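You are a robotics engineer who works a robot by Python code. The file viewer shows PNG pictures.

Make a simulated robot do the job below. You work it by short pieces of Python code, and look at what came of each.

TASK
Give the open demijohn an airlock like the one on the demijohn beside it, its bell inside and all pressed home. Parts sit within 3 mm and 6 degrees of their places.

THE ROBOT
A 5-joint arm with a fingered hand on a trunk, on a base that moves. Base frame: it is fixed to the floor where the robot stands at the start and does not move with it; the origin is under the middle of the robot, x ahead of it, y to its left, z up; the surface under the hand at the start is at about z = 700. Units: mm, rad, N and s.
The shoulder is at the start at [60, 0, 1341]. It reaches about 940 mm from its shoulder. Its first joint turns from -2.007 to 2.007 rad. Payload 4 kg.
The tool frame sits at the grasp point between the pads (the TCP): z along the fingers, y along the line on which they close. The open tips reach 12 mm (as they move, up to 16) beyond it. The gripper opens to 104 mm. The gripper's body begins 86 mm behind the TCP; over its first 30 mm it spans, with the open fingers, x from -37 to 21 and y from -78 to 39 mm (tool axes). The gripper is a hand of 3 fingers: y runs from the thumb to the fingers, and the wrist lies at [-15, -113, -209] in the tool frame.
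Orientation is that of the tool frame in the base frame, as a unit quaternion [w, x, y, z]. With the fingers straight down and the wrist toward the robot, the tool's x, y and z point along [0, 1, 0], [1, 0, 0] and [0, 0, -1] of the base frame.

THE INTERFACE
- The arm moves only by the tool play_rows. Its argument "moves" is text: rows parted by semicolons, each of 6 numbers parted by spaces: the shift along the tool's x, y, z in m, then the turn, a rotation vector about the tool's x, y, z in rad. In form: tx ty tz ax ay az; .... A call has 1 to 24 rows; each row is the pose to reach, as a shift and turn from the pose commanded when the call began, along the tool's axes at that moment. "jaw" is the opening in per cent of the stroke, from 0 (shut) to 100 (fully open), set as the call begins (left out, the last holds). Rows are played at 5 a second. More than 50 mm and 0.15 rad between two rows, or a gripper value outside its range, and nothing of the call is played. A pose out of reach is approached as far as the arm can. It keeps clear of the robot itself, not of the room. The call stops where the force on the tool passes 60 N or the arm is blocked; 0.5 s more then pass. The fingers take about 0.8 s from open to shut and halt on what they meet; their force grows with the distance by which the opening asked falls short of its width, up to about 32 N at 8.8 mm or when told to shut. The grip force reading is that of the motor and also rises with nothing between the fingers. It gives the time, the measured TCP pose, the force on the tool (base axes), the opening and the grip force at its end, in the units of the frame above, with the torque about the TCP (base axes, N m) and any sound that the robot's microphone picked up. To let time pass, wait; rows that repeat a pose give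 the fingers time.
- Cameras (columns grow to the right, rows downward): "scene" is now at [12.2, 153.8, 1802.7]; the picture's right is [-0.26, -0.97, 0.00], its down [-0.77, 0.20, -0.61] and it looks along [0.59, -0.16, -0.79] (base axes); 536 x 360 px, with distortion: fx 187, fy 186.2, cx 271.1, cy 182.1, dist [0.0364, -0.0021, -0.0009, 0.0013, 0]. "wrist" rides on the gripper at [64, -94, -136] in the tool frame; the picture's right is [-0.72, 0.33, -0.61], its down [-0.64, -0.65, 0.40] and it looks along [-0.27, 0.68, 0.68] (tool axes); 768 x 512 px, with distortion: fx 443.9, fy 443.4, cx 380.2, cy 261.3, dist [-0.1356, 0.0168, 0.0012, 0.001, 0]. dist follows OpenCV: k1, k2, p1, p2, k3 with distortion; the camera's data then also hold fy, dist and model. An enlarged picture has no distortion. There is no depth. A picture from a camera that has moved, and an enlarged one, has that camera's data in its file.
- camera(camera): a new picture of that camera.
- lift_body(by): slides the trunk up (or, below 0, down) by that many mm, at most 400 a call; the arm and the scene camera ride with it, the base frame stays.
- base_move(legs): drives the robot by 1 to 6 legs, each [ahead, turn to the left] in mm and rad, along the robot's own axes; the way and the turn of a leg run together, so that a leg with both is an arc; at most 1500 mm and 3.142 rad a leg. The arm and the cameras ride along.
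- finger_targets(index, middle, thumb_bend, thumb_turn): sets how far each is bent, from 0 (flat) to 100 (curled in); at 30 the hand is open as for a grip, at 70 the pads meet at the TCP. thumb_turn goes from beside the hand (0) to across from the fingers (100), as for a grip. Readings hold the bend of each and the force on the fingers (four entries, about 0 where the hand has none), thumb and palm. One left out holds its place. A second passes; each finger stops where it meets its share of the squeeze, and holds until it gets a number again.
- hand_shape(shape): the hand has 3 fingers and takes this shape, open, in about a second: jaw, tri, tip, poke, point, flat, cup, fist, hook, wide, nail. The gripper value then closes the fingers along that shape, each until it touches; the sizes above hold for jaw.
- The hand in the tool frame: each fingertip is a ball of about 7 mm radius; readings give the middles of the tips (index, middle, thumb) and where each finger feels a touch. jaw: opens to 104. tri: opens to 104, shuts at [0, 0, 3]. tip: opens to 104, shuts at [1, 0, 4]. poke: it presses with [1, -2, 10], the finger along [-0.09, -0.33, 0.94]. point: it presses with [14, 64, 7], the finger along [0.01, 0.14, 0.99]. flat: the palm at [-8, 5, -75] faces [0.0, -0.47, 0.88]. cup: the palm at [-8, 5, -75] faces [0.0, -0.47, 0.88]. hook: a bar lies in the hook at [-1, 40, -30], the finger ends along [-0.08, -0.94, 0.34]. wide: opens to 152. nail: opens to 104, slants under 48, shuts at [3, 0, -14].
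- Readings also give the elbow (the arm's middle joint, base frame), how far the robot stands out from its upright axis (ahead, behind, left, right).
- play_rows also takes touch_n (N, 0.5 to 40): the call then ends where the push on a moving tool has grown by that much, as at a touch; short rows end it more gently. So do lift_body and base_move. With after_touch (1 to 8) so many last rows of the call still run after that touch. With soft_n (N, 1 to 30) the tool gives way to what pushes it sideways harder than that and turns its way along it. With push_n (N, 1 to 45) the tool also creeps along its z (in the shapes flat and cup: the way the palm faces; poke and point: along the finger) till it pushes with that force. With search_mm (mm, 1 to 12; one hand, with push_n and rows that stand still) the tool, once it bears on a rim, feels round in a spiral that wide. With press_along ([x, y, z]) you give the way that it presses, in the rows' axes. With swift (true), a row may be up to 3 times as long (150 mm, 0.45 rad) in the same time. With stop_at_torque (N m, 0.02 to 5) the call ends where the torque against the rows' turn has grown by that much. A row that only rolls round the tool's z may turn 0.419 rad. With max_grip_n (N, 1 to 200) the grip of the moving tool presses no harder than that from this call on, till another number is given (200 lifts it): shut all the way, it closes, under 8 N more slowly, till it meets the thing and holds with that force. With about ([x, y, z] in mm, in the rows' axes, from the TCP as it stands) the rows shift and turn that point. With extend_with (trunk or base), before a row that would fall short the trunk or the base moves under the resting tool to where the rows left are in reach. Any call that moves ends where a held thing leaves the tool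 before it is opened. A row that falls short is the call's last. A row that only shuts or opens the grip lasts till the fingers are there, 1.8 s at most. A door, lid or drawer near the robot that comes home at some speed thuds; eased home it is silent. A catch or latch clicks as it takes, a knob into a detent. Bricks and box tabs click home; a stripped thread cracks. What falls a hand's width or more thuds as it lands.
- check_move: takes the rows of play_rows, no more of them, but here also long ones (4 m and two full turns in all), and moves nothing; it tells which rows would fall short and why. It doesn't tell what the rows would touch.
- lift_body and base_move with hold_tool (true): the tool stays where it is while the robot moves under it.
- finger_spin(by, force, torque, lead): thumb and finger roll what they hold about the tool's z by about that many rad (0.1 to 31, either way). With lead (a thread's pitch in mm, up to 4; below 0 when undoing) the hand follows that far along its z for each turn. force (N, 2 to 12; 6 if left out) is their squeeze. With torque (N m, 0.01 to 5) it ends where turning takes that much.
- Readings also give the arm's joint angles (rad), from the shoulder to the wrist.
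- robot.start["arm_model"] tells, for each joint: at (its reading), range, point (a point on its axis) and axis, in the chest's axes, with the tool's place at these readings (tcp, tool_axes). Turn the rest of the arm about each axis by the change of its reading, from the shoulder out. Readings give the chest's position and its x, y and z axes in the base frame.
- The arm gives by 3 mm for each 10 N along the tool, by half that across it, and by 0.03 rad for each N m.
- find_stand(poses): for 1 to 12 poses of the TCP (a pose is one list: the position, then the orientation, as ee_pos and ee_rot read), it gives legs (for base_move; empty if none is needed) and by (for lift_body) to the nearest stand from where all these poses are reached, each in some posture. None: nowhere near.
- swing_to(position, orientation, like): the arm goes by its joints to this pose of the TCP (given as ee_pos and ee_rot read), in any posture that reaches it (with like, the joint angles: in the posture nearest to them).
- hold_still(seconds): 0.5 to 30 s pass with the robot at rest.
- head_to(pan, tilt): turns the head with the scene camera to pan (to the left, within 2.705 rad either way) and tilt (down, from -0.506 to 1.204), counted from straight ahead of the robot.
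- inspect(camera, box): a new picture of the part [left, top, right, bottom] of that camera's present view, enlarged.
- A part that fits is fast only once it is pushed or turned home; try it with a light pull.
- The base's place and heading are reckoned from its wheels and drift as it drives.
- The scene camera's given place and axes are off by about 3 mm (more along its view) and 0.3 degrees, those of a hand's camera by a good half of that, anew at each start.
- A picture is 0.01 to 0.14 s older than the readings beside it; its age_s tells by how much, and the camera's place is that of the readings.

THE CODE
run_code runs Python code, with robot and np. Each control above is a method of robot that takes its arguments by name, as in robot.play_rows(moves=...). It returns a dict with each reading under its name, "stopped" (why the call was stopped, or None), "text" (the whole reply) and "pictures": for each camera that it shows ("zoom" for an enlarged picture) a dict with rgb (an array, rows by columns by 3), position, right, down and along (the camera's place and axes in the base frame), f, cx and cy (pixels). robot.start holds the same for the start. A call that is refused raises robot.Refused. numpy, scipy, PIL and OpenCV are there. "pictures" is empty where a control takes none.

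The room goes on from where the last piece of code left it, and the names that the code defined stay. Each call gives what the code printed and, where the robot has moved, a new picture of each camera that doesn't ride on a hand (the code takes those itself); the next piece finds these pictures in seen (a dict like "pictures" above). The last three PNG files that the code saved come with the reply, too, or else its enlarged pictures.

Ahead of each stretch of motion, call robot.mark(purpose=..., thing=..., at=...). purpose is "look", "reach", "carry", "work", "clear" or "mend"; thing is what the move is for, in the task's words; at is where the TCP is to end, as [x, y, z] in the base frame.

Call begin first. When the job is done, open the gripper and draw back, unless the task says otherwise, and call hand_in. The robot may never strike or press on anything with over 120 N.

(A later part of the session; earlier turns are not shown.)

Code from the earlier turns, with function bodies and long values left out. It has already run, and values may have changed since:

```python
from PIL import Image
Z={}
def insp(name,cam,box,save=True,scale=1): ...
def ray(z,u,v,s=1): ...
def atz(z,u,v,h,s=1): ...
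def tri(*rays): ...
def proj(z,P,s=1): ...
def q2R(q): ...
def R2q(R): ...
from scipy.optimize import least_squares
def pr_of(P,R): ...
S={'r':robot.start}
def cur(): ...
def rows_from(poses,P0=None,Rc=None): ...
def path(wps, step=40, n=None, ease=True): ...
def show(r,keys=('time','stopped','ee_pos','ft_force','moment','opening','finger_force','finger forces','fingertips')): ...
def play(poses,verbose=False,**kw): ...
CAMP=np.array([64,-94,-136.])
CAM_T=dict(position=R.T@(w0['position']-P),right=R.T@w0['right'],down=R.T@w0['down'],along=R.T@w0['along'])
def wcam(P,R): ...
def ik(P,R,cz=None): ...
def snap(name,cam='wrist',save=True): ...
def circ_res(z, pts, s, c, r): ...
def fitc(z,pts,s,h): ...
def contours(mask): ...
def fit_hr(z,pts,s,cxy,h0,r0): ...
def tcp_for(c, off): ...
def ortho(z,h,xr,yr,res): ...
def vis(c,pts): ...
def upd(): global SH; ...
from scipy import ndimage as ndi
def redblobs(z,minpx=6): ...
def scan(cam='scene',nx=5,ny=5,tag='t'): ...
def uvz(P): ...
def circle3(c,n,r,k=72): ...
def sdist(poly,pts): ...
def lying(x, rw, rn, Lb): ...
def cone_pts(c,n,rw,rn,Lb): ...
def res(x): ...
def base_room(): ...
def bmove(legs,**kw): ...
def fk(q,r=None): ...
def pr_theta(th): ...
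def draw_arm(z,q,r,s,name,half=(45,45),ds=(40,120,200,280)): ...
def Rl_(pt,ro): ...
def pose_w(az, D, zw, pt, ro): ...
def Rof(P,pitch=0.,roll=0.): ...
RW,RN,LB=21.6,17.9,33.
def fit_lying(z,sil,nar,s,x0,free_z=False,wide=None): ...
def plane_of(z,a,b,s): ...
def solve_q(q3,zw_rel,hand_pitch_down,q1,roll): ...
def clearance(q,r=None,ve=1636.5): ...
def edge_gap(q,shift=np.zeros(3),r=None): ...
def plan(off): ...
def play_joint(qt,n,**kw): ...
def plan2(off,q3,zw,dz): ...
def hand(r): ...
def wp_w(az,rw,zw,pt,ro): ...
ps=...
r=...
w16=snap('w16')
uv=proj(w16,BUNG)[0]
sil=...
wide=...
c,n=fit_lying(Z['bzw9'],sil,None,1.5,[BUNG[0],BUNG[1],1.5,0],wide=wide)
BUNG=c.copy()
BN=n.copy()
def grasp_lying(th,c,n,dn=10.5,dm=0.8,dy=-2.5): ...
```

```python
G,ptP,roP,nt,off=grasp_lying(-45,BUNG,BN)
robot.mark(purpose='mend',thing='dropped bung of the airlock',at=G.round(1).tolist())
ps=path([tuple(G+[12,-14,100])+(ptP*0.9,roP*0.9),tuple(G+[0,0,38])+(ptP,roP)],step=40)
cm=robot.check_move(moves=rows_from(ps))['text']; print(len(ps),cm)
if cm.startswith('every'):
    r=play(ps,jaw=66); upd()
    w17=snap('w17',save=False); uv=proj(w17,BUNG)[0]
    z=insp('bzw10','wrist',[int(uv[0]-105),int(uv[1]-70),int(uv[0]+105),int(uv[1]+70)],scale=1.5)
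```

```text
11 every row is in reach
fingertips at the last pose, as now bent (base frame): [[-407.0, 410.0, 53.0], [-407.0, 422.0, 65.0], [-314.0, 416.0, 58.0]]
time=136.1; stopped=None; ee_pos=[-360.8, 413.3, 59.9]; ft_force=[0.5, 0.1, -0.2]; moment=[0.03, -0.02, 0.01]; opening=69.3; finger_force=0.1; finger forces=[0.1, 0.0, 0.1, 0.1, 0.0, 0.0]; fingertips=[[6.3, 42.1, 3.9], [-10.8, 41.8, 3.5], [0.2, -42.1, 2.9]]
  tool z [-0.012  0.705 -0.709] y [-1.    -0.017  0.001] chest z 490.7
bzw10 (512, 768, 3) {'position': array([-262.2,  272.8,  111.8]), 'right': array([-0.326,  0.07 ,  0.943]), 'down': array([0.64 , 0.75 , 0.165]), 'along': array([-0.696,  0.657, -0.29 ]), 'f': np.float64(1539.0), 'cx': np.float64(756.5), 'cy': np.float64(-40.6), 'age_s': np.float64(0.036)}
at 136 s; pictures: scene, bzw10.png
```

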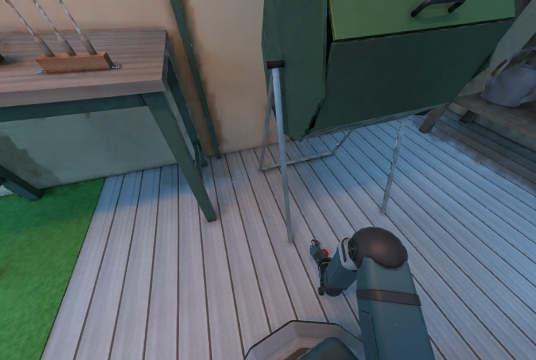

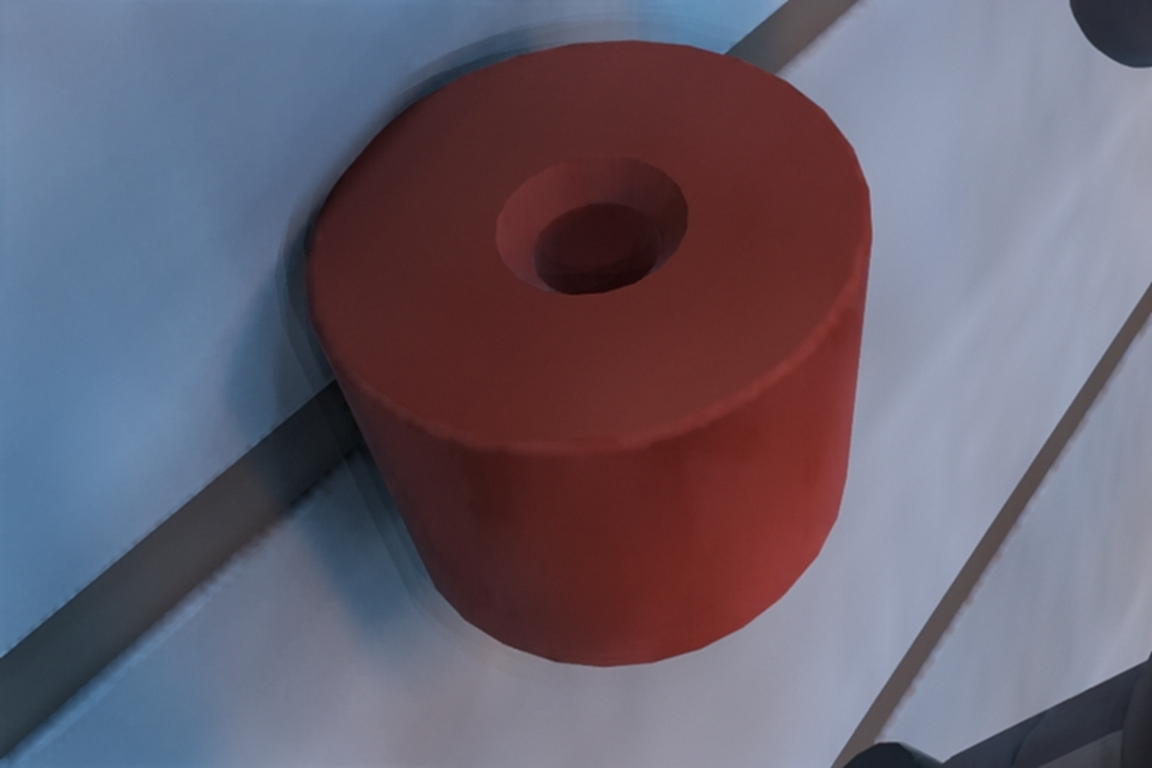

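```python
def redsil(z,s,seed,k=60):
    a=z['rgb'].astype(float); m=(a[...,0]>1.25*a[...,1])&(a[...,0]>1.15*a[...,2])&(a[...,0]-a[...,1]>14)
    m=ndi.binary_opening(m,iterations=2); lab,_=ndi.label(m); m=ndi.binary_fill_holes(lab==lab[int(seed[1]/s),int(seed[0]/s)])
    c=contours(m)[0]; c=c[np.linspace(0,len(c)-1,k).astype(int)]
    return (c+0.5)*s-0.5
sil=[(630,40),(700,48),(770,72),(820,108),(853,148),(869,195),(872,240),(855,400),(838,515),(815,560),(775,603),(720,637),(660,660),(595,666),(530,655),(475,628),(435,588),(380,465),(315,320),(307,270),(315,220),(340,175),(385,127),(440,88),(500,62),(565,46)]
wide=[(630,40),(700,48),(770,72),(820,108),(853,148),(869,195),(866,260),(830,325),(770,380),(690,425),(610,448),(520,452),(440,435),(375,400),(315,320),(307,270),(315,220),(340,175),(385,127),(440,88),(500,62),(565,46)]
c,n=fit_lying(Z['bzw10'],sil,None,1.5,[BUNG[0],BUNG[1],1.5,0],wide=wide); c2,n2=fit_lying(Z['bzw10'],sil,None,1.5,[c[0],c[1],1.5,0.1],True,wide=wide)
cc=(c+c2)/2
G,ptP,roP,nt,off=grasp_lying(-45,cc,n); print(G,nt,off)
if np.linalg.norm(cc-BUNG)<6:
    r=play(path([tuple(G)+(ptP,roP)],n=4),jaw=60); upd()
    P,R=cur(); print('bung in tool',R.T@(cc-P))
    z=insp('bzw11','wrist',[270,260,480,420],scale=1.5)
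```

```text
fit [-360.593  424.283    1.526    0.   ] rms px 4.1 room [-458.183  316.405   19.627] az room 102.5
fit [-358.878  422.051    1.512    1.778] rms px 1.99 room [-455.947  314.694   21.405] az room 101.6
[-362.002  412.768   22.483] [-0.622 -0.067  0.78 ] [-5.924 -2.5    8.706]
time=137.2; stopped=None; ee_pos=[-361.7, 412.0, 21.4]; ft_force=[-0.2, 0.8, 0.2]; moment=[-0.01, -0.04, 0.02]; opening=62.9; finger_force=0.2; finger forces=[0.1, 0.0, 0.0, 0.0, 0.0, 0.0]; fingertips=[[6.1, 38.8, 3.9], [-10.8, 39.3, 3.5], [-0.3, -40.0, 2.5]]
  tool z [-0.015  0.705 -0.709] y [-1.    -0.022 -0.002] chest z 490.8
bung in tool [-7.262 -2.212  8.468]
bzw11 (512, 768, 3) {'position': array([-262.6,  274.7,   74.4]), 'right': array([-0.331,  0.07 ,  0.941]), 'down': array([0.635, 0.754, 0.167]), 'along': array([-0.698,  0.653, -0.293]), 'f': np.float64(1383.4), 'cx': np.float64(401.2), 'cy': np.float64(4.0), 'age_s': np.float64(0.023)}
at 137 s; pictures: scene, bzw11.png
```

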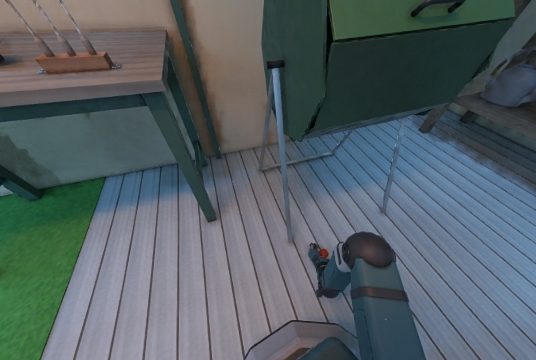

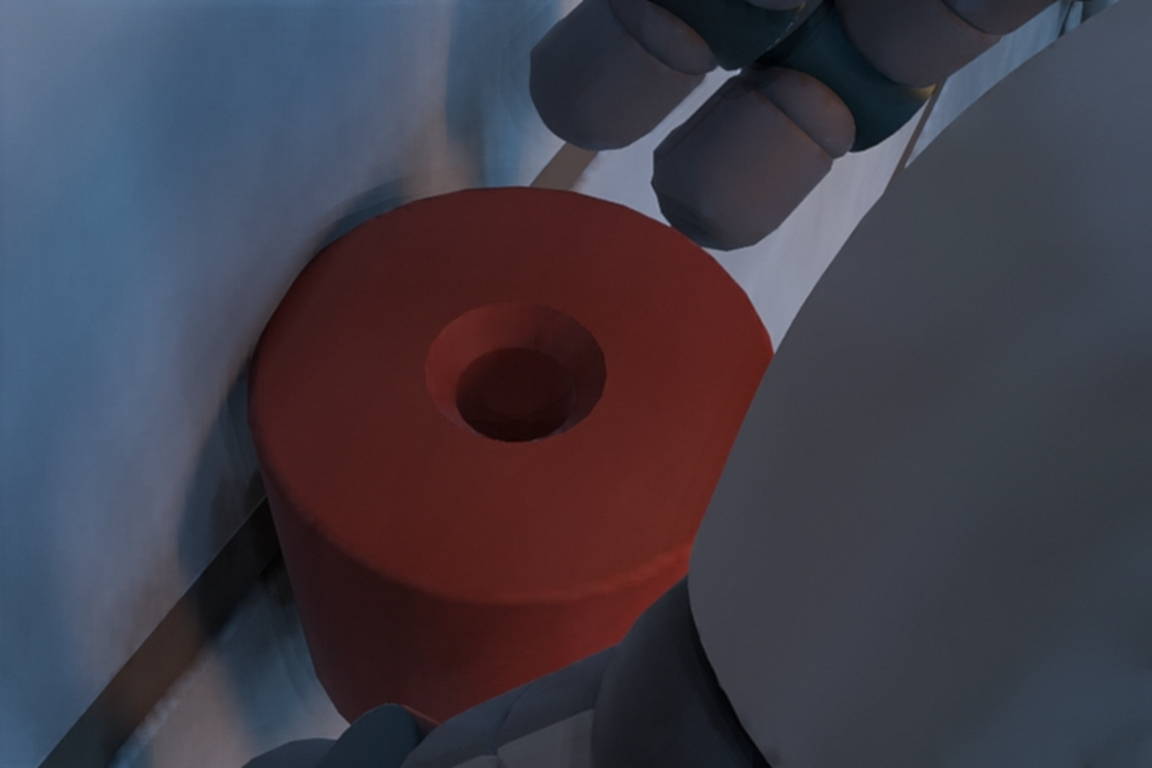

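```python
r=robot.play_rows(moves='0 0 0 0 0 0',jaw=0,max_grip_n=8); S['r']=r; hand(r); print(r['ee_pos'],r['ft_force'])
r=robot.hold_still(seconds=0.5); S['r']=r; hand(r)
z=insp('bzw12','wrist',[270,260,480,420],scale=1.5)
```

```text
{'time': 138.9, 'bend': [57.0, 58.0, 55.0, 100.0], 'finger forces': [4.0, 1.5, 0.1, 0.0, 6.0, 0.1], 'fingertips': [[5.3, 22.8, 4.1], [-10.4, 22.0, 4.1], [0.6, -27.8, 2.3]], 'touch': [[4.9, 18.0, 2.3], [-10.1, 16.8, 3.1], [0.2, -21.2, 1.8]], 'finger_force': 8.3, 'opening': 36.0}
[-361.5, 412.1, 21.2] [-0.5, 0.3, 0.9]
{'time': 139.4, 'bend': [57.0, 59.0, 55.0, 100.0], 'finger forces': [4.5, 2.6, 0.0, 0.0, 7.7, 0.0], 'fingertips': [[5.3, 22.8, 4.1], [-10.4, 22.0, 4.1], [0.6, -27.8, 2.3]], 'touch': [[5.3, 19.3, 1.8], [-9.7, 16.6, 2.4], [0.6, -21.8, 1.9]], 'finger_force': 8.4, 'opening': 34.5}
bzw12 (512, 768, 3) {'position': array([-262.6,  274.8,   74.2]), 'right': array([-0.331,  0.07 ,  0.941]), 'down': array([0.635, 0.754, 0.167]), 'along': array([-0.698,  0.653, -0.293]), 'f': np.float64(1383.4), 'cx': np.float64(401.2), 'cy': np.float64(4.0), 'age_s': np.float64(0.041)}
at 139 s; pictures: scene, bzw12.png
```

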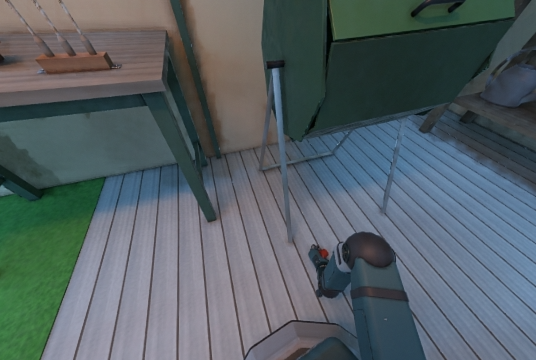

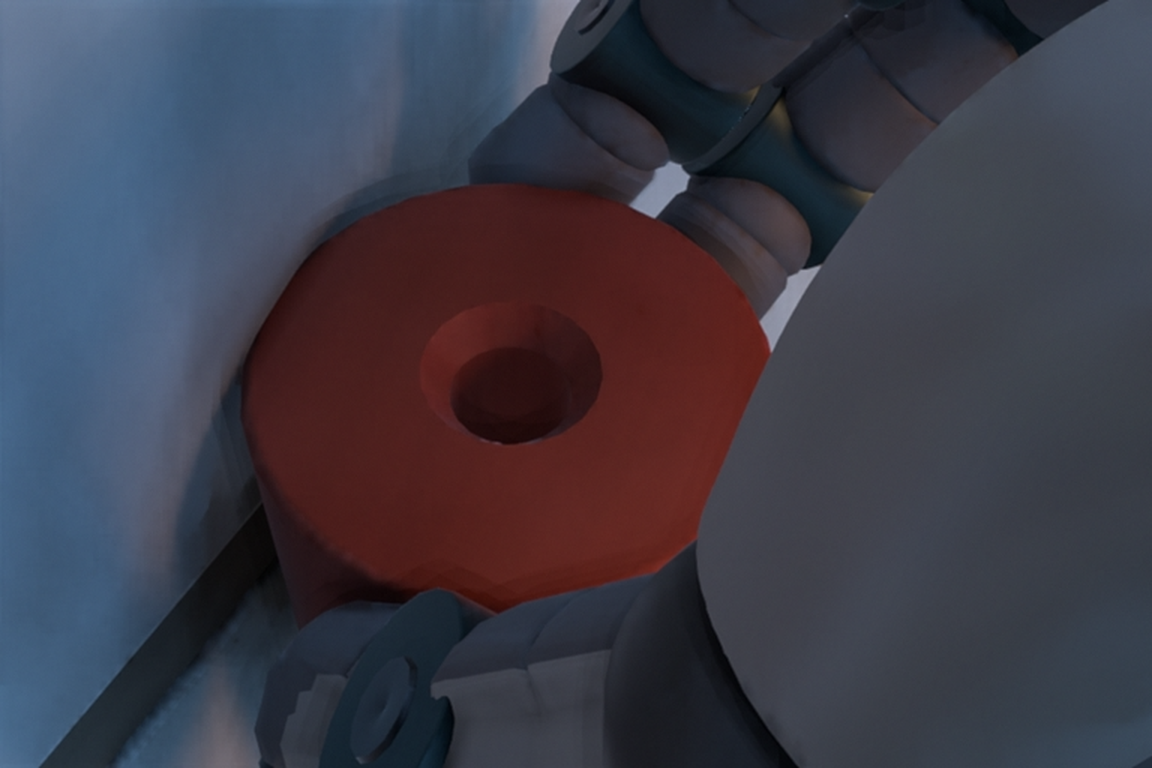

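```python
P,R=cur()
r=play([(P+[0,0,d],R) for d in (5,12,20)]); hand(r)
r=robot.hold_still(seconds=1.0); S['r']=r; hand(r)
z=insp('bzw13','wrist',[270,260,480,420],scale=1.5)
```

```text
time=140.3; stopped=None; ee_pos=[-361.3, 411.4, 43.1]; ft_force=[0.9, -0.2, -0.7]; moment=[-0.03, 0.0, 0.0]; opening=34.4; finger_force=8.7; finger forces=[4.7, 2.7, 0.0, 0.0, 7.9, 0.0]; fingertips=[[5.3, 22.8, 4.1], [-10.4, 22.0, 4.1], [0.6, -27.8, 2.3]]
  tool z [-0.015  0.705 -0.709] y [-1.    -0.022 -0.002] chest z 490.7
{'time': 140.3, 'bend': [57.0, 59.0, 55.0, 100.0], 'finger forces': [4.7, 2.7, 0.0, 0.0, 7.9, 0.0], 'fingertips': [[5.3, 22.8, 4.1], [-10.4, 22.0, 4.1], [0.6, -27.8, 2.3]], 'touch': [[5.6, 18.9, 2.3], [-10.6, 17.2, 3.0], [0.0, -21.9, 1.8]], 'finger_force': 8.7, 'opening': 34.4}
{'time': 141.3, 'bend': [57.0, 59.0, 55.0, 100.0], 'finger forces': [4.7, 2.6, 0.0, 0.0, 7.8, 0.0], 'fingertips': [[5.3, 22.8, 4.1], [-10.4, 22.0, 4.1], [0.6, -27.8, 2.3]], 'touch': [[5.0, 18.6, 2.4], [-10.5, 17.1, 2.8], [0.0, -22.3, 2.2]], 'finger_force': 7.9, 'opening': 34.4}
bzw13 (512, 768, 3) {'position': array([-263.5,  273.7,   93.6]), 'right': array([-0.329,  0.07 ,  0.942]), 'down': array([0.635, 0.754, 0.166]), 'along': array([-0.699,  0.653, -0.293]), 'f': np.float64(1383.4), 'cx': np.float64(401.2), 'cy': np.float64(4.0), 'age_s': np.float64(0.037)}
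at 141 s; pictures: scene, bzw13.png
```

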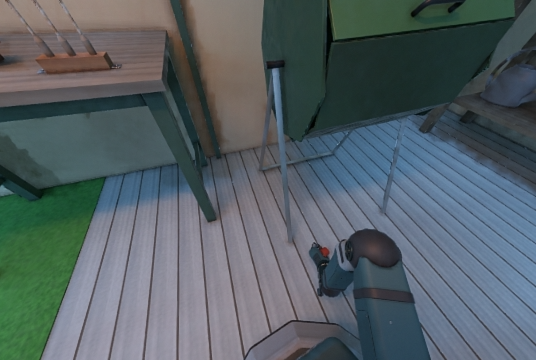

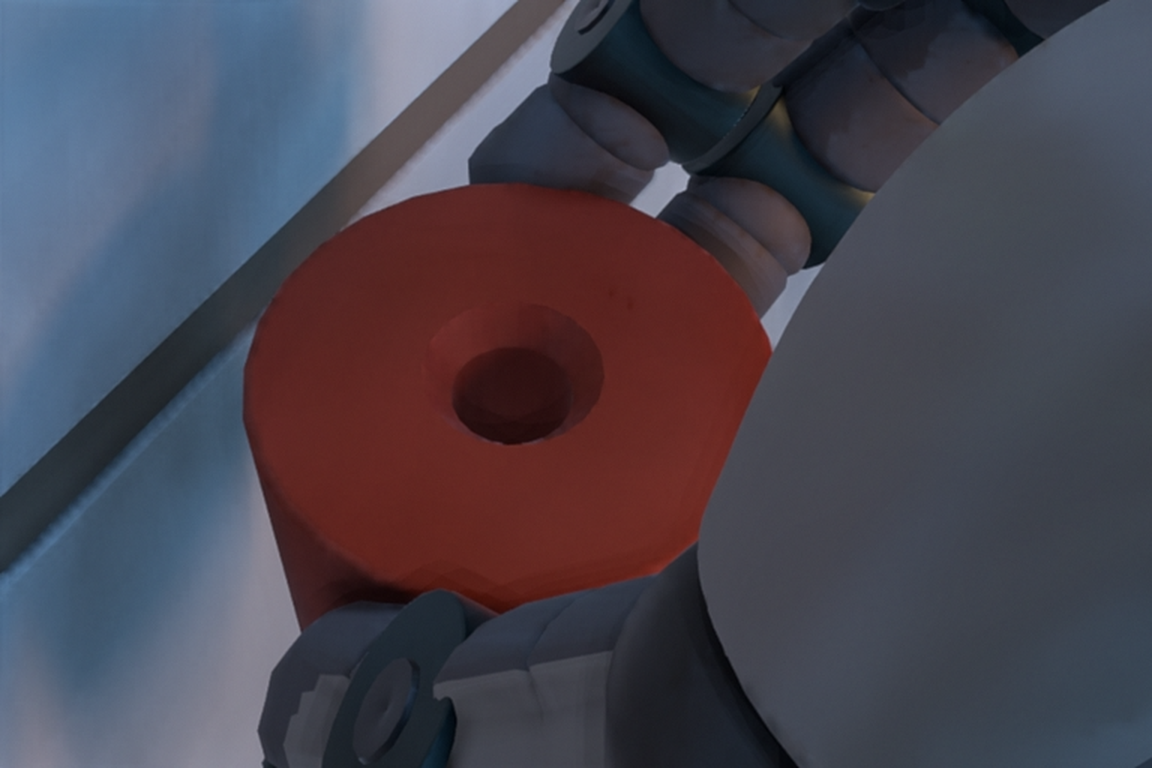

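```python
def fit_inhand(z,s,sil,wide,hole,c0,n0,P,R):
    def unpack(x):
        n=np.array([x[3],x[4],np.sqrt(max(1e-6,1-x[3]**2-x[4]**2))]); return x[:3],n
    def res(x):
        c,n=unpack(x); cw,nw=P+R@c,R@n; A,B=cone_pts(cw,nw,RW,RN,LB)
        out=[sdist(proj(z,np.vstack([A,B]),s),sil),sdist(proj(z,A,s),wide)]
        if hole is not None: out.append(sdist(proj(z,circle3(cw-nw*(LB/2+0.3),nw,7.4),s),hole))
        return np.concatenate(out)
    so=least_squares(res,list(c0)+list(n0[:2]),loss='soft_l1'); print('rms',np.std(so.fun)); return unpack(so.x)
wide=[(505,183),(570,190),(635,208),(690,240),(738,288),(768,345),(650,577),(580,602),(400,592),(335,560),(280,505),(248,435),(244,375),(258,318),(295,266),(350,224),(420,195)]
sil=[(505,183),(570,190),(635,208),(690,240),(738,288),(768,345),(300,626),(275,535),(248,435),(244,375),(258,318),(295,266),(350,224),(420,195)]
wide=[p for p in wide if p not in [(650,577),(580,602)]]
hole=[(525,303),(565,312),(593,338),(603,375),(595,405),(560,434),(515,445),(470,435),(435,405),(424,370),(440,333),(478,310)]
P,R=cur()
cH,nH=fit_inhand(Z['bzw13'],1.5,sil,wide,hole,[-7,-2,8.5],[-0.62,-0.06],P,R); print(cH,nH)
def pr_for(nt):
    return least_squares(lambda x:(Rl_(*x)@nt)[:2],[-0.2,0.9]).x
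ptI,roI=pr_for(nH); print(ptI,roI)
h=S['r']['robot x, y, heading'][2]
robot.mark(purpose='carry',thing='bung of the airlock',at=[541,-22,1010])
ps=path([tuple(P+[8,-10,70])+(ptP+0.05,roP+0.15),wp_w(h+0.65,335,330,0.0,-0.1),wp_w(h+0.35,325,420,ptI,roI)],step=36)
for p,R_ in ps[::3]: print(uvz(p),ik(p,R_))
cm=robot.check_move(moves=rows_from(ps))['text']; print(len(ps),cm)
```

```text
rms 1.9354601129195421
[-5.234 -2.454  9.381] [-0.618 -0.066  0.784]
-0.29896434192414506 0.8668452977939843
[-454.519  301.774   58.482] (array([ 1.211,  1.971, -1.001]), np.float64(445.7348887114346))
[-436.393  299.514  114.973] (array([ 0.995,  2.122, -0.866]), np.float64(404.06305974942956))
[-388.778  320.171  116.922] (array([ 0.928,  2.176, -0.741]), np.float64(388.49064256215905))
[-336.749  345.993  117.862] (array([ 0.883,  2.215, -0.639]), np.float64(377.2906384193754))
[-296.004  372.805  121.404] (array([ 0.86 ,  2.239, -0.605]), np.float64(370.0827220355586))
[-269.615  402.783  145.707] (array([ 0.801,  2.278, -0.614]), np.float64(358.49722900181683))
[-251.959  435.33   187.595] (array([ 0.705,  2.322, -0.632]), np.float64(345.42414136240797))
[-243.052  467.828  237.019] (array([ 0.611,  2.353, -0.675]), np.float64(335.8400348384433))
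[-241.773  489.828  272.799] (array([ 0.561,  2.364, -0.728]), np.float64(332.6010974125011))
Traceback (most recent call last):
  File "code77", line 24, in <module>
    cm=robot.check_move(moves=rows_from(ps))['text']; print(len(ps),cm)
       ~~~~~~~~~~~~~~~~^^^^^^^^^^^^^^^^^^^^^
Refused: the rows must be a list of 1 to 24 entries
at 141 s; pictures: none, as the robot has not moved
```

```python
ps=path([tuple(P+[8,-10,70])+(ptP+0.05,roP+0.15),wp_w(h+0.65,335,350,0.0,-0.1),wp_w(h+0.35,325,410,ptI,roI)],step=43)
cm=robot.check_move(moves=rows_from(ps))['text']; print(len(ps),cm)
if cm.startswith('every'):
    r=play(ps); upd(); hand(r)
    if r['stopped'] is None:
        r=robot.head_to(pan=-0.3,tilt=0.9)
        for by in (400,400,50):
            r=robot.lift_body(by=by); S['r']=r; upd(); print(r['ee_pos'],r['chest position'],r['stopped'],r['finger forces'])
            if r['stopped'] is not None: break
        z=insp('bzw14','wrist',[270,260,480,420],scale=1.5)
```

```text
21 every row is in reach
fingertips at the last pose, as now bent (base frame): [[-103.0, 560.0, 265.0], [-92.0, 554.0, 254.0], [-122.0, 512.0, 258.0]]
time=145.9; stopped=None; ee_pos=[-108.9, 538.4, 262.3]; ft_force=[-0.1, -0.9, -0.1]; moment=[0.02, 0.02, 0.0]; opening=34.1; finger_force=7.9; finger forces=[5.2, 2.0, 0.1, 0.0, 7.6, 0.0]; fingertips=[[5.1, 22.6, 3.7], [-11.7, 22.2, 2.9], [0.6, -27.8, 2.3]]
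  tool z [-0.525  0.33  -0.784] y [0.457 0.887 0.067] chest z 490.7
{'time': 145.9, 'bend': [58.0, 59.0, 55.0, 100.0], 'finger forces': [5.2, 2.0, 0.1, 0.0, 7.6, 0.0], 'fingertips': [[5.1, 22.6, 3.7], [-11.7, 22.2, 2.9], [0.6, -27.8, 2.3]], 'touch': [[4.5, 18.1, 2.3], [-9.8, 15.3, 2.6], [-0.6, -23.1, 2.6]], 'finger_force': 7.9, 'opening': 34.1}
[-110.3, 538.2, 662.8] [8.8, -17.0, 888.7] None [4.1, 0.9, 0.1, 0.0, 5.3, 0.0]
[-109.0, 538.8, 1061.4] [7.5, -16.9, 1288.9] None [3.9, 1.7, 0.0, 0.0, 5.5, 0.1]
[-107.9, 536.7, 1112.8] [8.1, -18.5, 1339.8] None [4.0, 1.5, 0.0, 0.0, 5.5, 0.0]
bzw14 (512, 768, 3) {'position': array([-125.4,  430.4, 1251.3]), 'right': array([ 0.988, -0.146,  0.059]), 'down': array([-0.051, -0.653, -0.756]), 'along': array([ 0.149,  0.743, -0.652]), 'f': np.float64(1383.4), 'cx': np.float64(401.2), 'cy': np.float64(4.0), 'age_s': np.float64(0.036)}
at 160 s; pictures: scene, bzw14.png
```

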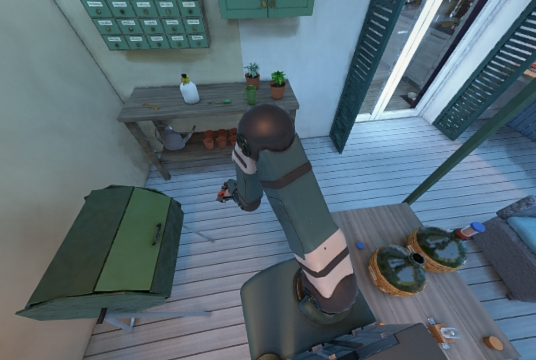

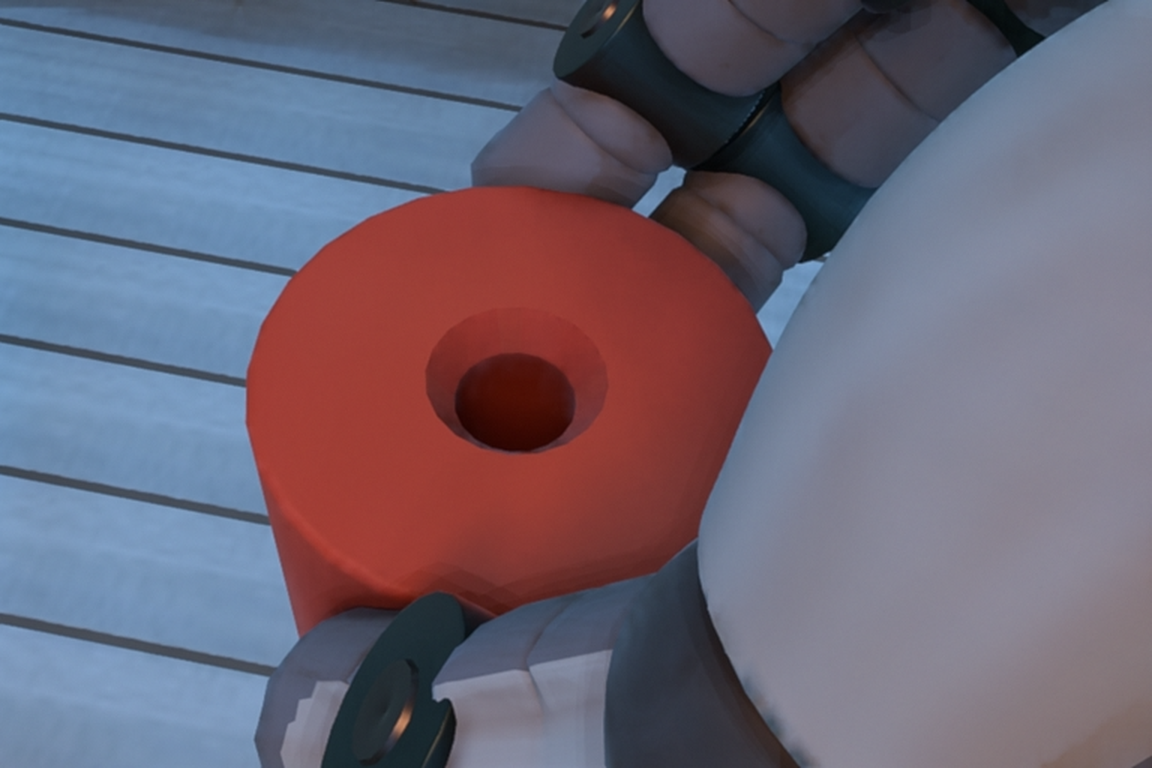

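```python
s=seen['scene']; print('cap',atz(s,360,245,714),'neck',atz(s,417,259,986),'table corner',atz(s,331,213,701))
h=S['r']['robot x, y, heading'][2]
ok=bmove([[0,-h]]); hand(S['r'])
s=snap('s18','scene',save=False)
w18=snap('w18')
z=insp('tab18','scene',[210,135,345,255],scale=2)
```

```text
cap [500.756 136.274 714.   ] neck [506.174 -38.548 986.   ] table corner [492.658 383.304 701.   ]
base [9.1, -18.7, 0.032] room [ 13.633 -15.705  16.845] t 163.6 ee [529.7, 210.2, 1113.4] F [0.2, 0.8, -1.3] q [-0.353, 0.597, 0.0, 2.349, 0.0, -0.752, 0.867] ['stops so far: 1']
{'time': 163.6, 'bend': [58.0, 59.0, 55.0, 100.0], 'finger forces': [3.6, 1.2, 0.0, 0.0, 5.3, 0.0], 'fingertips': [[6.2, 23.4, 4.1], [-10.3, 21.8, 4.1], [1.1, -28.1, 2.9]], 'touch': [[5.6, 19.4, 2.3], [-9.5, 16.3, 3.7], [-0.7, -22.6, 3.1]], 'finger_force': 5.7, 'opening': 33.3}
tab18 (357, 536, 3) {'position': array([  16. ,  133.6, 1803.7]), 'right': array([-0.263, -0.965,  0.   ]), 'down': array([-0.757,  0.206, -0.62 ]), 'along': array([ 0.598, -0.164, -0.784]), 'f': np.float64(556.9), 'cx': np.float64(249.3), 'cy': np.float64(140.3), 'age_s': np.float64(0.051)}
at 164 s; pictures: scene, w18.png, tab18.png
```

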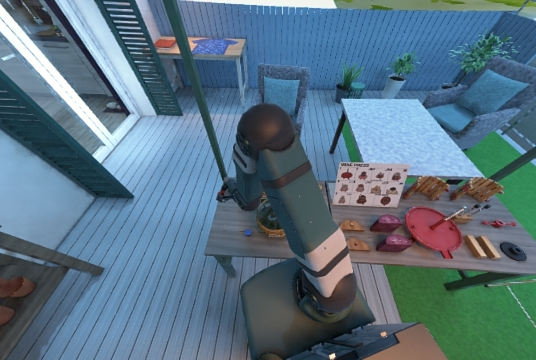

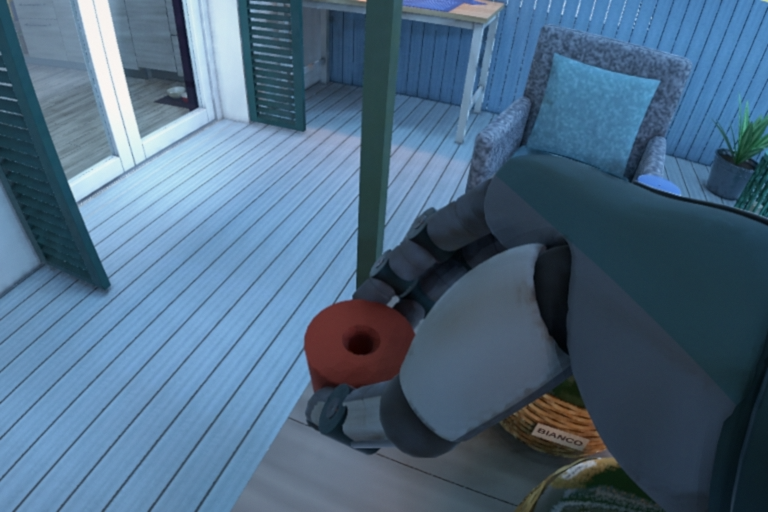

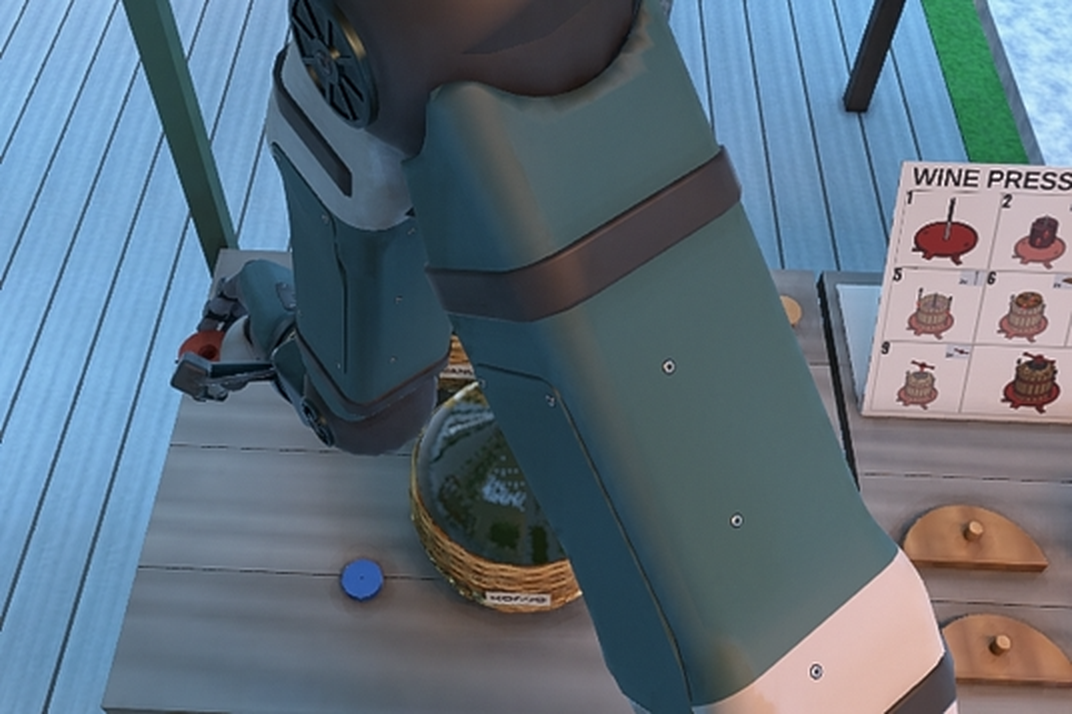

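```python
t=Z['tab18']
old=np.array([atz(Z['left'],780,464,714,2),atz(Z['lost_s'],179,664,701,2),atz(Z['lost_s'],293,153,701,2),atz(Z['body_s'],643,37,701,2)])[:,:2]
new=np.array([atz(t,362,577,714,2),atz(t,103,707,701,2),atz(t,219,250,701,2),atz(t,812,271,701,2)])[:,:2]
def rigid(x,p): return p@np.array([[np.cos(x[2]),np.sin(x[2])],[-np.sin(x[2]),np.cos(x[2])]])+x[:2]
so=least_squares(lambda x:(rigid(x,old)-new).ravel(),[0,0,0]); XF=so.x; print(XF,so.fun)
NECK=np.r_[rigid(XF,np.array([540.7,-21.8])),986.]; print('neck',NECK,'ref',rigid(XF,np.array([799,-25.])))
wide=[(510,186),(572,194),(640,212),(692,243),(740,292),(769,346),(400,596),(338,564),(283,510),(250,440),(246,380),(260,323),(297,270),(352,228),(422,198)]
sil=[(510,186),(572,194),(640,212),(692,243),(740,292),(769,346),(299,634),(276,540),(250,440),(246,380),(260,323),(297,270),(352,228),(422,198)]
hole=[(525,307),(565,315),(596,342),(608,382),(598,412),(565,441),(520,454),(472,443),(438,413),(425,375),(440,338),(478,314)]
zz=Z['bzw14']; Rz_=np.array([zz['right'],zz['down'],zz['along']]).T@np.linalg.inv(np.array([CAM_T['right'],CAM_T['down'],CAM_T['along']]).T); Pz_=zz['position']-Rz_@CAM_T['position']
cH,nH=fit_inhand(zz,1.5,sil,wide,hole,cH,nH,Pz_,Rz_); print(cH,nH)
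ptI,roI=pr_for(nH)
def tcp_for2(c,off,pt,ro):
    P=np.array(c,float)
    for _ in range(5): P=np.array(c,float)-Rof(P,pt,ro)@np.array(off,float)
    return P
tipH=cH+nH*LB/2
T=tcp_for2(NECK+[0,0,35],tipH,ptI,roI); print(T)
for dy in (0,-15,-30):
    Tq=T+[0,dy,0]; cam=wcam(Tq,Rof(Tq,ptI,roI)); uv=proj(cam,circle3(NECK,[0,0,1],26,12)).round(); print(dy,uv.tolist())
robot.mark(purpose='carry',thing='bung of the airlock',at=(T-[0,0,44]).round(1).tolist())
ps=path([(T[0]+8,T[1]+70,1095,ptI,roI),tuple(T)+(ptI,roI)],step=32)
cm=robot.check_move(moves=rows_from(ps))['text']; print(len(ps),cm)
if cm.startswith('every'):
    r=play(ps); upd(); hand(r)
    w19=snap('w19')
    z=insp('nk19','wrist',[230,290,500,512],scale=1.5)
    s=snap('s19','scene',save=False); uv=proj(s,NECK)[0]
    z=insp('nk19s','scene',[int(uv[0]-18),int(uv[1]-15),int(uv[0]+18),int(uv[1]+9)],scale=2)
```

```text
[-19.965   6.235  -0.03 ] [-2.196  0.084  0.734  0.497  0.826  0.227  0.636 -0.809]
neck [519.829 -31.899 986.   ] ref [777.914 -42.905]
rms 1.5241551742862314
[-4.786 -2.057  7.507] [-0.607 -0.06   0.792]
[ 520.385  -33.511 1046.477]
0 [[349.0, 480.0], [378.0, 476.0], [400.0, 459.0], [409.0, 434.0], [404.0, 410.0], [387.0, 392.0], [363.0, 383.0], [338.0, 385.0], [316.0, 399.0], [304.0, 421.0], [305.0, 446.0], [322.0, 468.0]]
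-15 [[320.0, 494.0], [350.0, 489.0], [373.0, 471.0], [382.0, 445.0], [377.0, 420.0], [360.0, 401.0], [335.0, 393.0], [309.0, 396.0], [287.0, 411.0], [274.0, 434.0], [276.0, 460.0], [292.0, 483.0]]
-30 [[290.0, 510.0], [321.0, 505.0], [345.0, 485.0], [355.0, 458.0], [350.0, 432.0], [332.0, 413.0], [307.0, 405.0], [280.0, 409.0], [257.0, 424.0], [244.0, 449.0], [245.0, 476.0], [262.0, 499.0]]
11 every row is in reach
fingertips at the last pose, as now bent (base frame): [[541.0, -44.0, 1048.0], [531.0, -53.0, 1037.0], [502.0, -12.0, 1042.0]]
time=166.3; stopped=None; ee_pos=[519.7, -32.4, 1047.2]; ft_force=[0.6, -0.4, 0.6]; moment=[-0.01, 0.02, 0.0]; opening=33.2; finger_force=6.2; finger forces=[3.4, 1.6, 0.0, 0.0, 5.2, 0.0]; fingertips=[[6.2, 23.4, 4.1], [-10.3, 21.8, 4.1], [-0.8, -28.2, 3.6]]
  tool z [ 0.455  0.401 -0.795] y [ 0.718 -0.693  0.061] chest z 1339.8
{'time': 166.3, 'bend': [58.0, 58.0, 56.0, 100.0], 'finger forces': [3.4, 1.6, 0.0, 0.0, 5.2, 0.0], 'fingertips': [[6.2, 23.4, 4.1], [-10.3, 21.8, 4.1], [-0.8, -28.2, 3.6]], 'touch': [[3.5, 18.1, 1.7], [-10.2, 16.9, 4.0], [-1.3, -22.0, 3.1]], 'finger_force': 6.2, 'opening': 33.2}
nk19 (512, 768, 3) {'position': array([ 423.8,   16.7, 1187.5]), 'right': array([-0.424, -0.903,  0.072]), 'down': array([-0.623,  0.233, -0.746]), 'along': array([ 0.657, -0.361, -0.662]), 'f': np.float64(952.4), 'cx': np.float64(420.3), 'cy': np.float64(-61.7), 'age_s': np.float64(0.034)}
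nk19s (357, 536, 3) {'position': array([  16. ,  133.3, 1803.7]), 'right': array([-0.263, -0.965,  0.   ]), 'down': array([-0.757,  0.206, -0.62 ]), 'along': array([ 0.598, -0.163, -0.784]), 'f': np.float64(2769.7), 'cx': np.float64(195.9), 'cy': np.float64(-28.3), 'age_s': np.float64(0.023)}
at 166 s; pictures: scene, w19.png, nk19.png, nk19s.png
```

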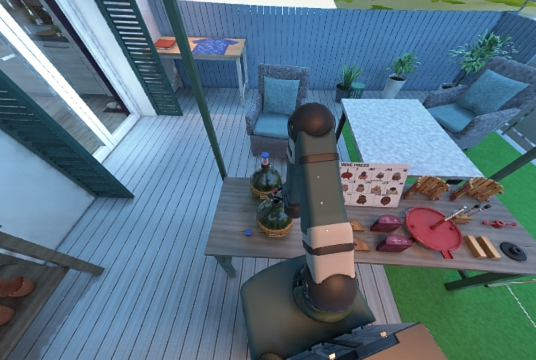

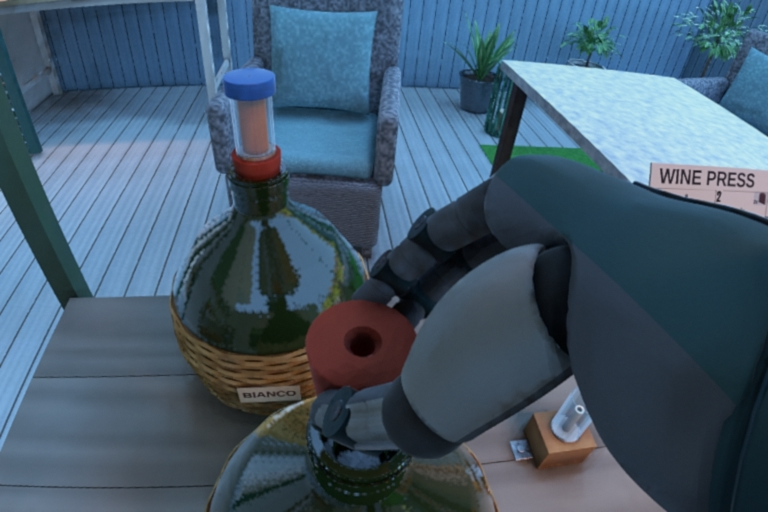

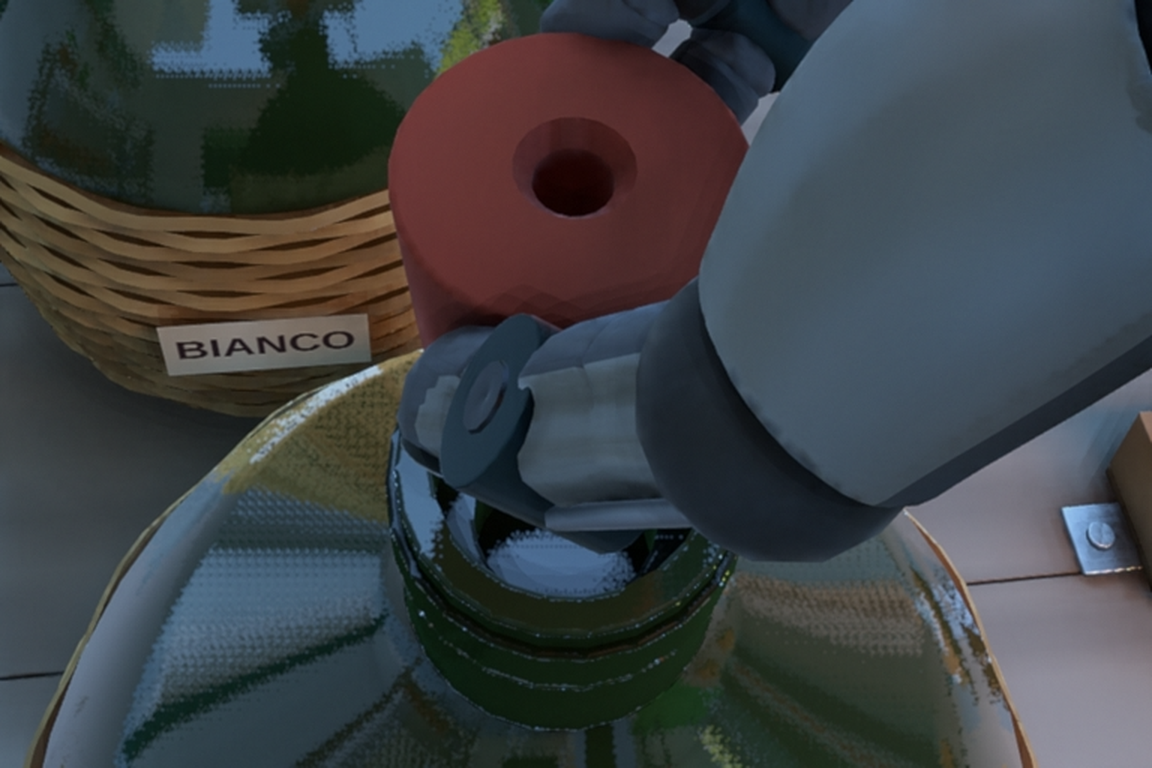

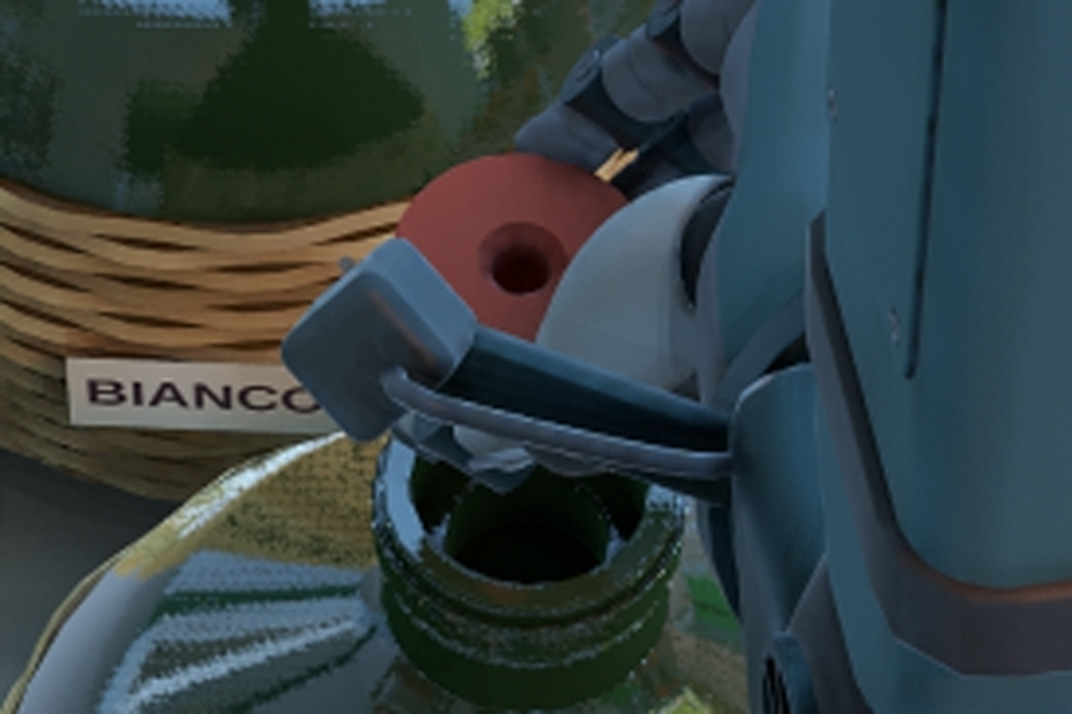

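```python
def boost(z,name,s=1.5,g=0.6):
    a=(255*(z['rgb']/255.)**g).astype(np.uint8); Image.fromarray(a).resize((int(a.shape[1]*s),int(a.shape[0]*s)),Image.LANCZOS).save(name+'.png')
boost(Z['neck_w9'],'n9')
z=insp('nk20','wrist',[290,415,430,510],save=False); boost(z,'nk20')
z=insp('bz20','wrist',[290,290,440,400],save=False); boost(z,'bz20',g=0.8)
```

```text
nk20 (512, 768, 3) {'position': array([ 423.8,   16.7, 1187.5]), 'right': array([-0.424, -0.903,  0.072]), 'down': array([-0.623,  0.233, -0.746]), 'along': array([ 0.657, -0.361, -0.662]), 'f': np.float64(2155.0), 'cx': np.float64(488.5), 'cy': np.float64(-759.1), 'age_s': np.float64(0.034)}
bz20 (512, 768, 3) {'position': array([ 423.8,   16.7, 1187.5]), 'right': array([-0.424, -0.903,  0.072]), 'down': array([-0.623,  0.233, -0.746]), 'along': array([ 0.657, -0.361, -0.662]), 'f': np.float64(2016.3), 'cx': np.float64(455.0), 'cy': np.float64(-130.5), 'age_s': np.float64(0.034)}
at 166 s; pictures: n9.png, nk20.png, bz20.png
```

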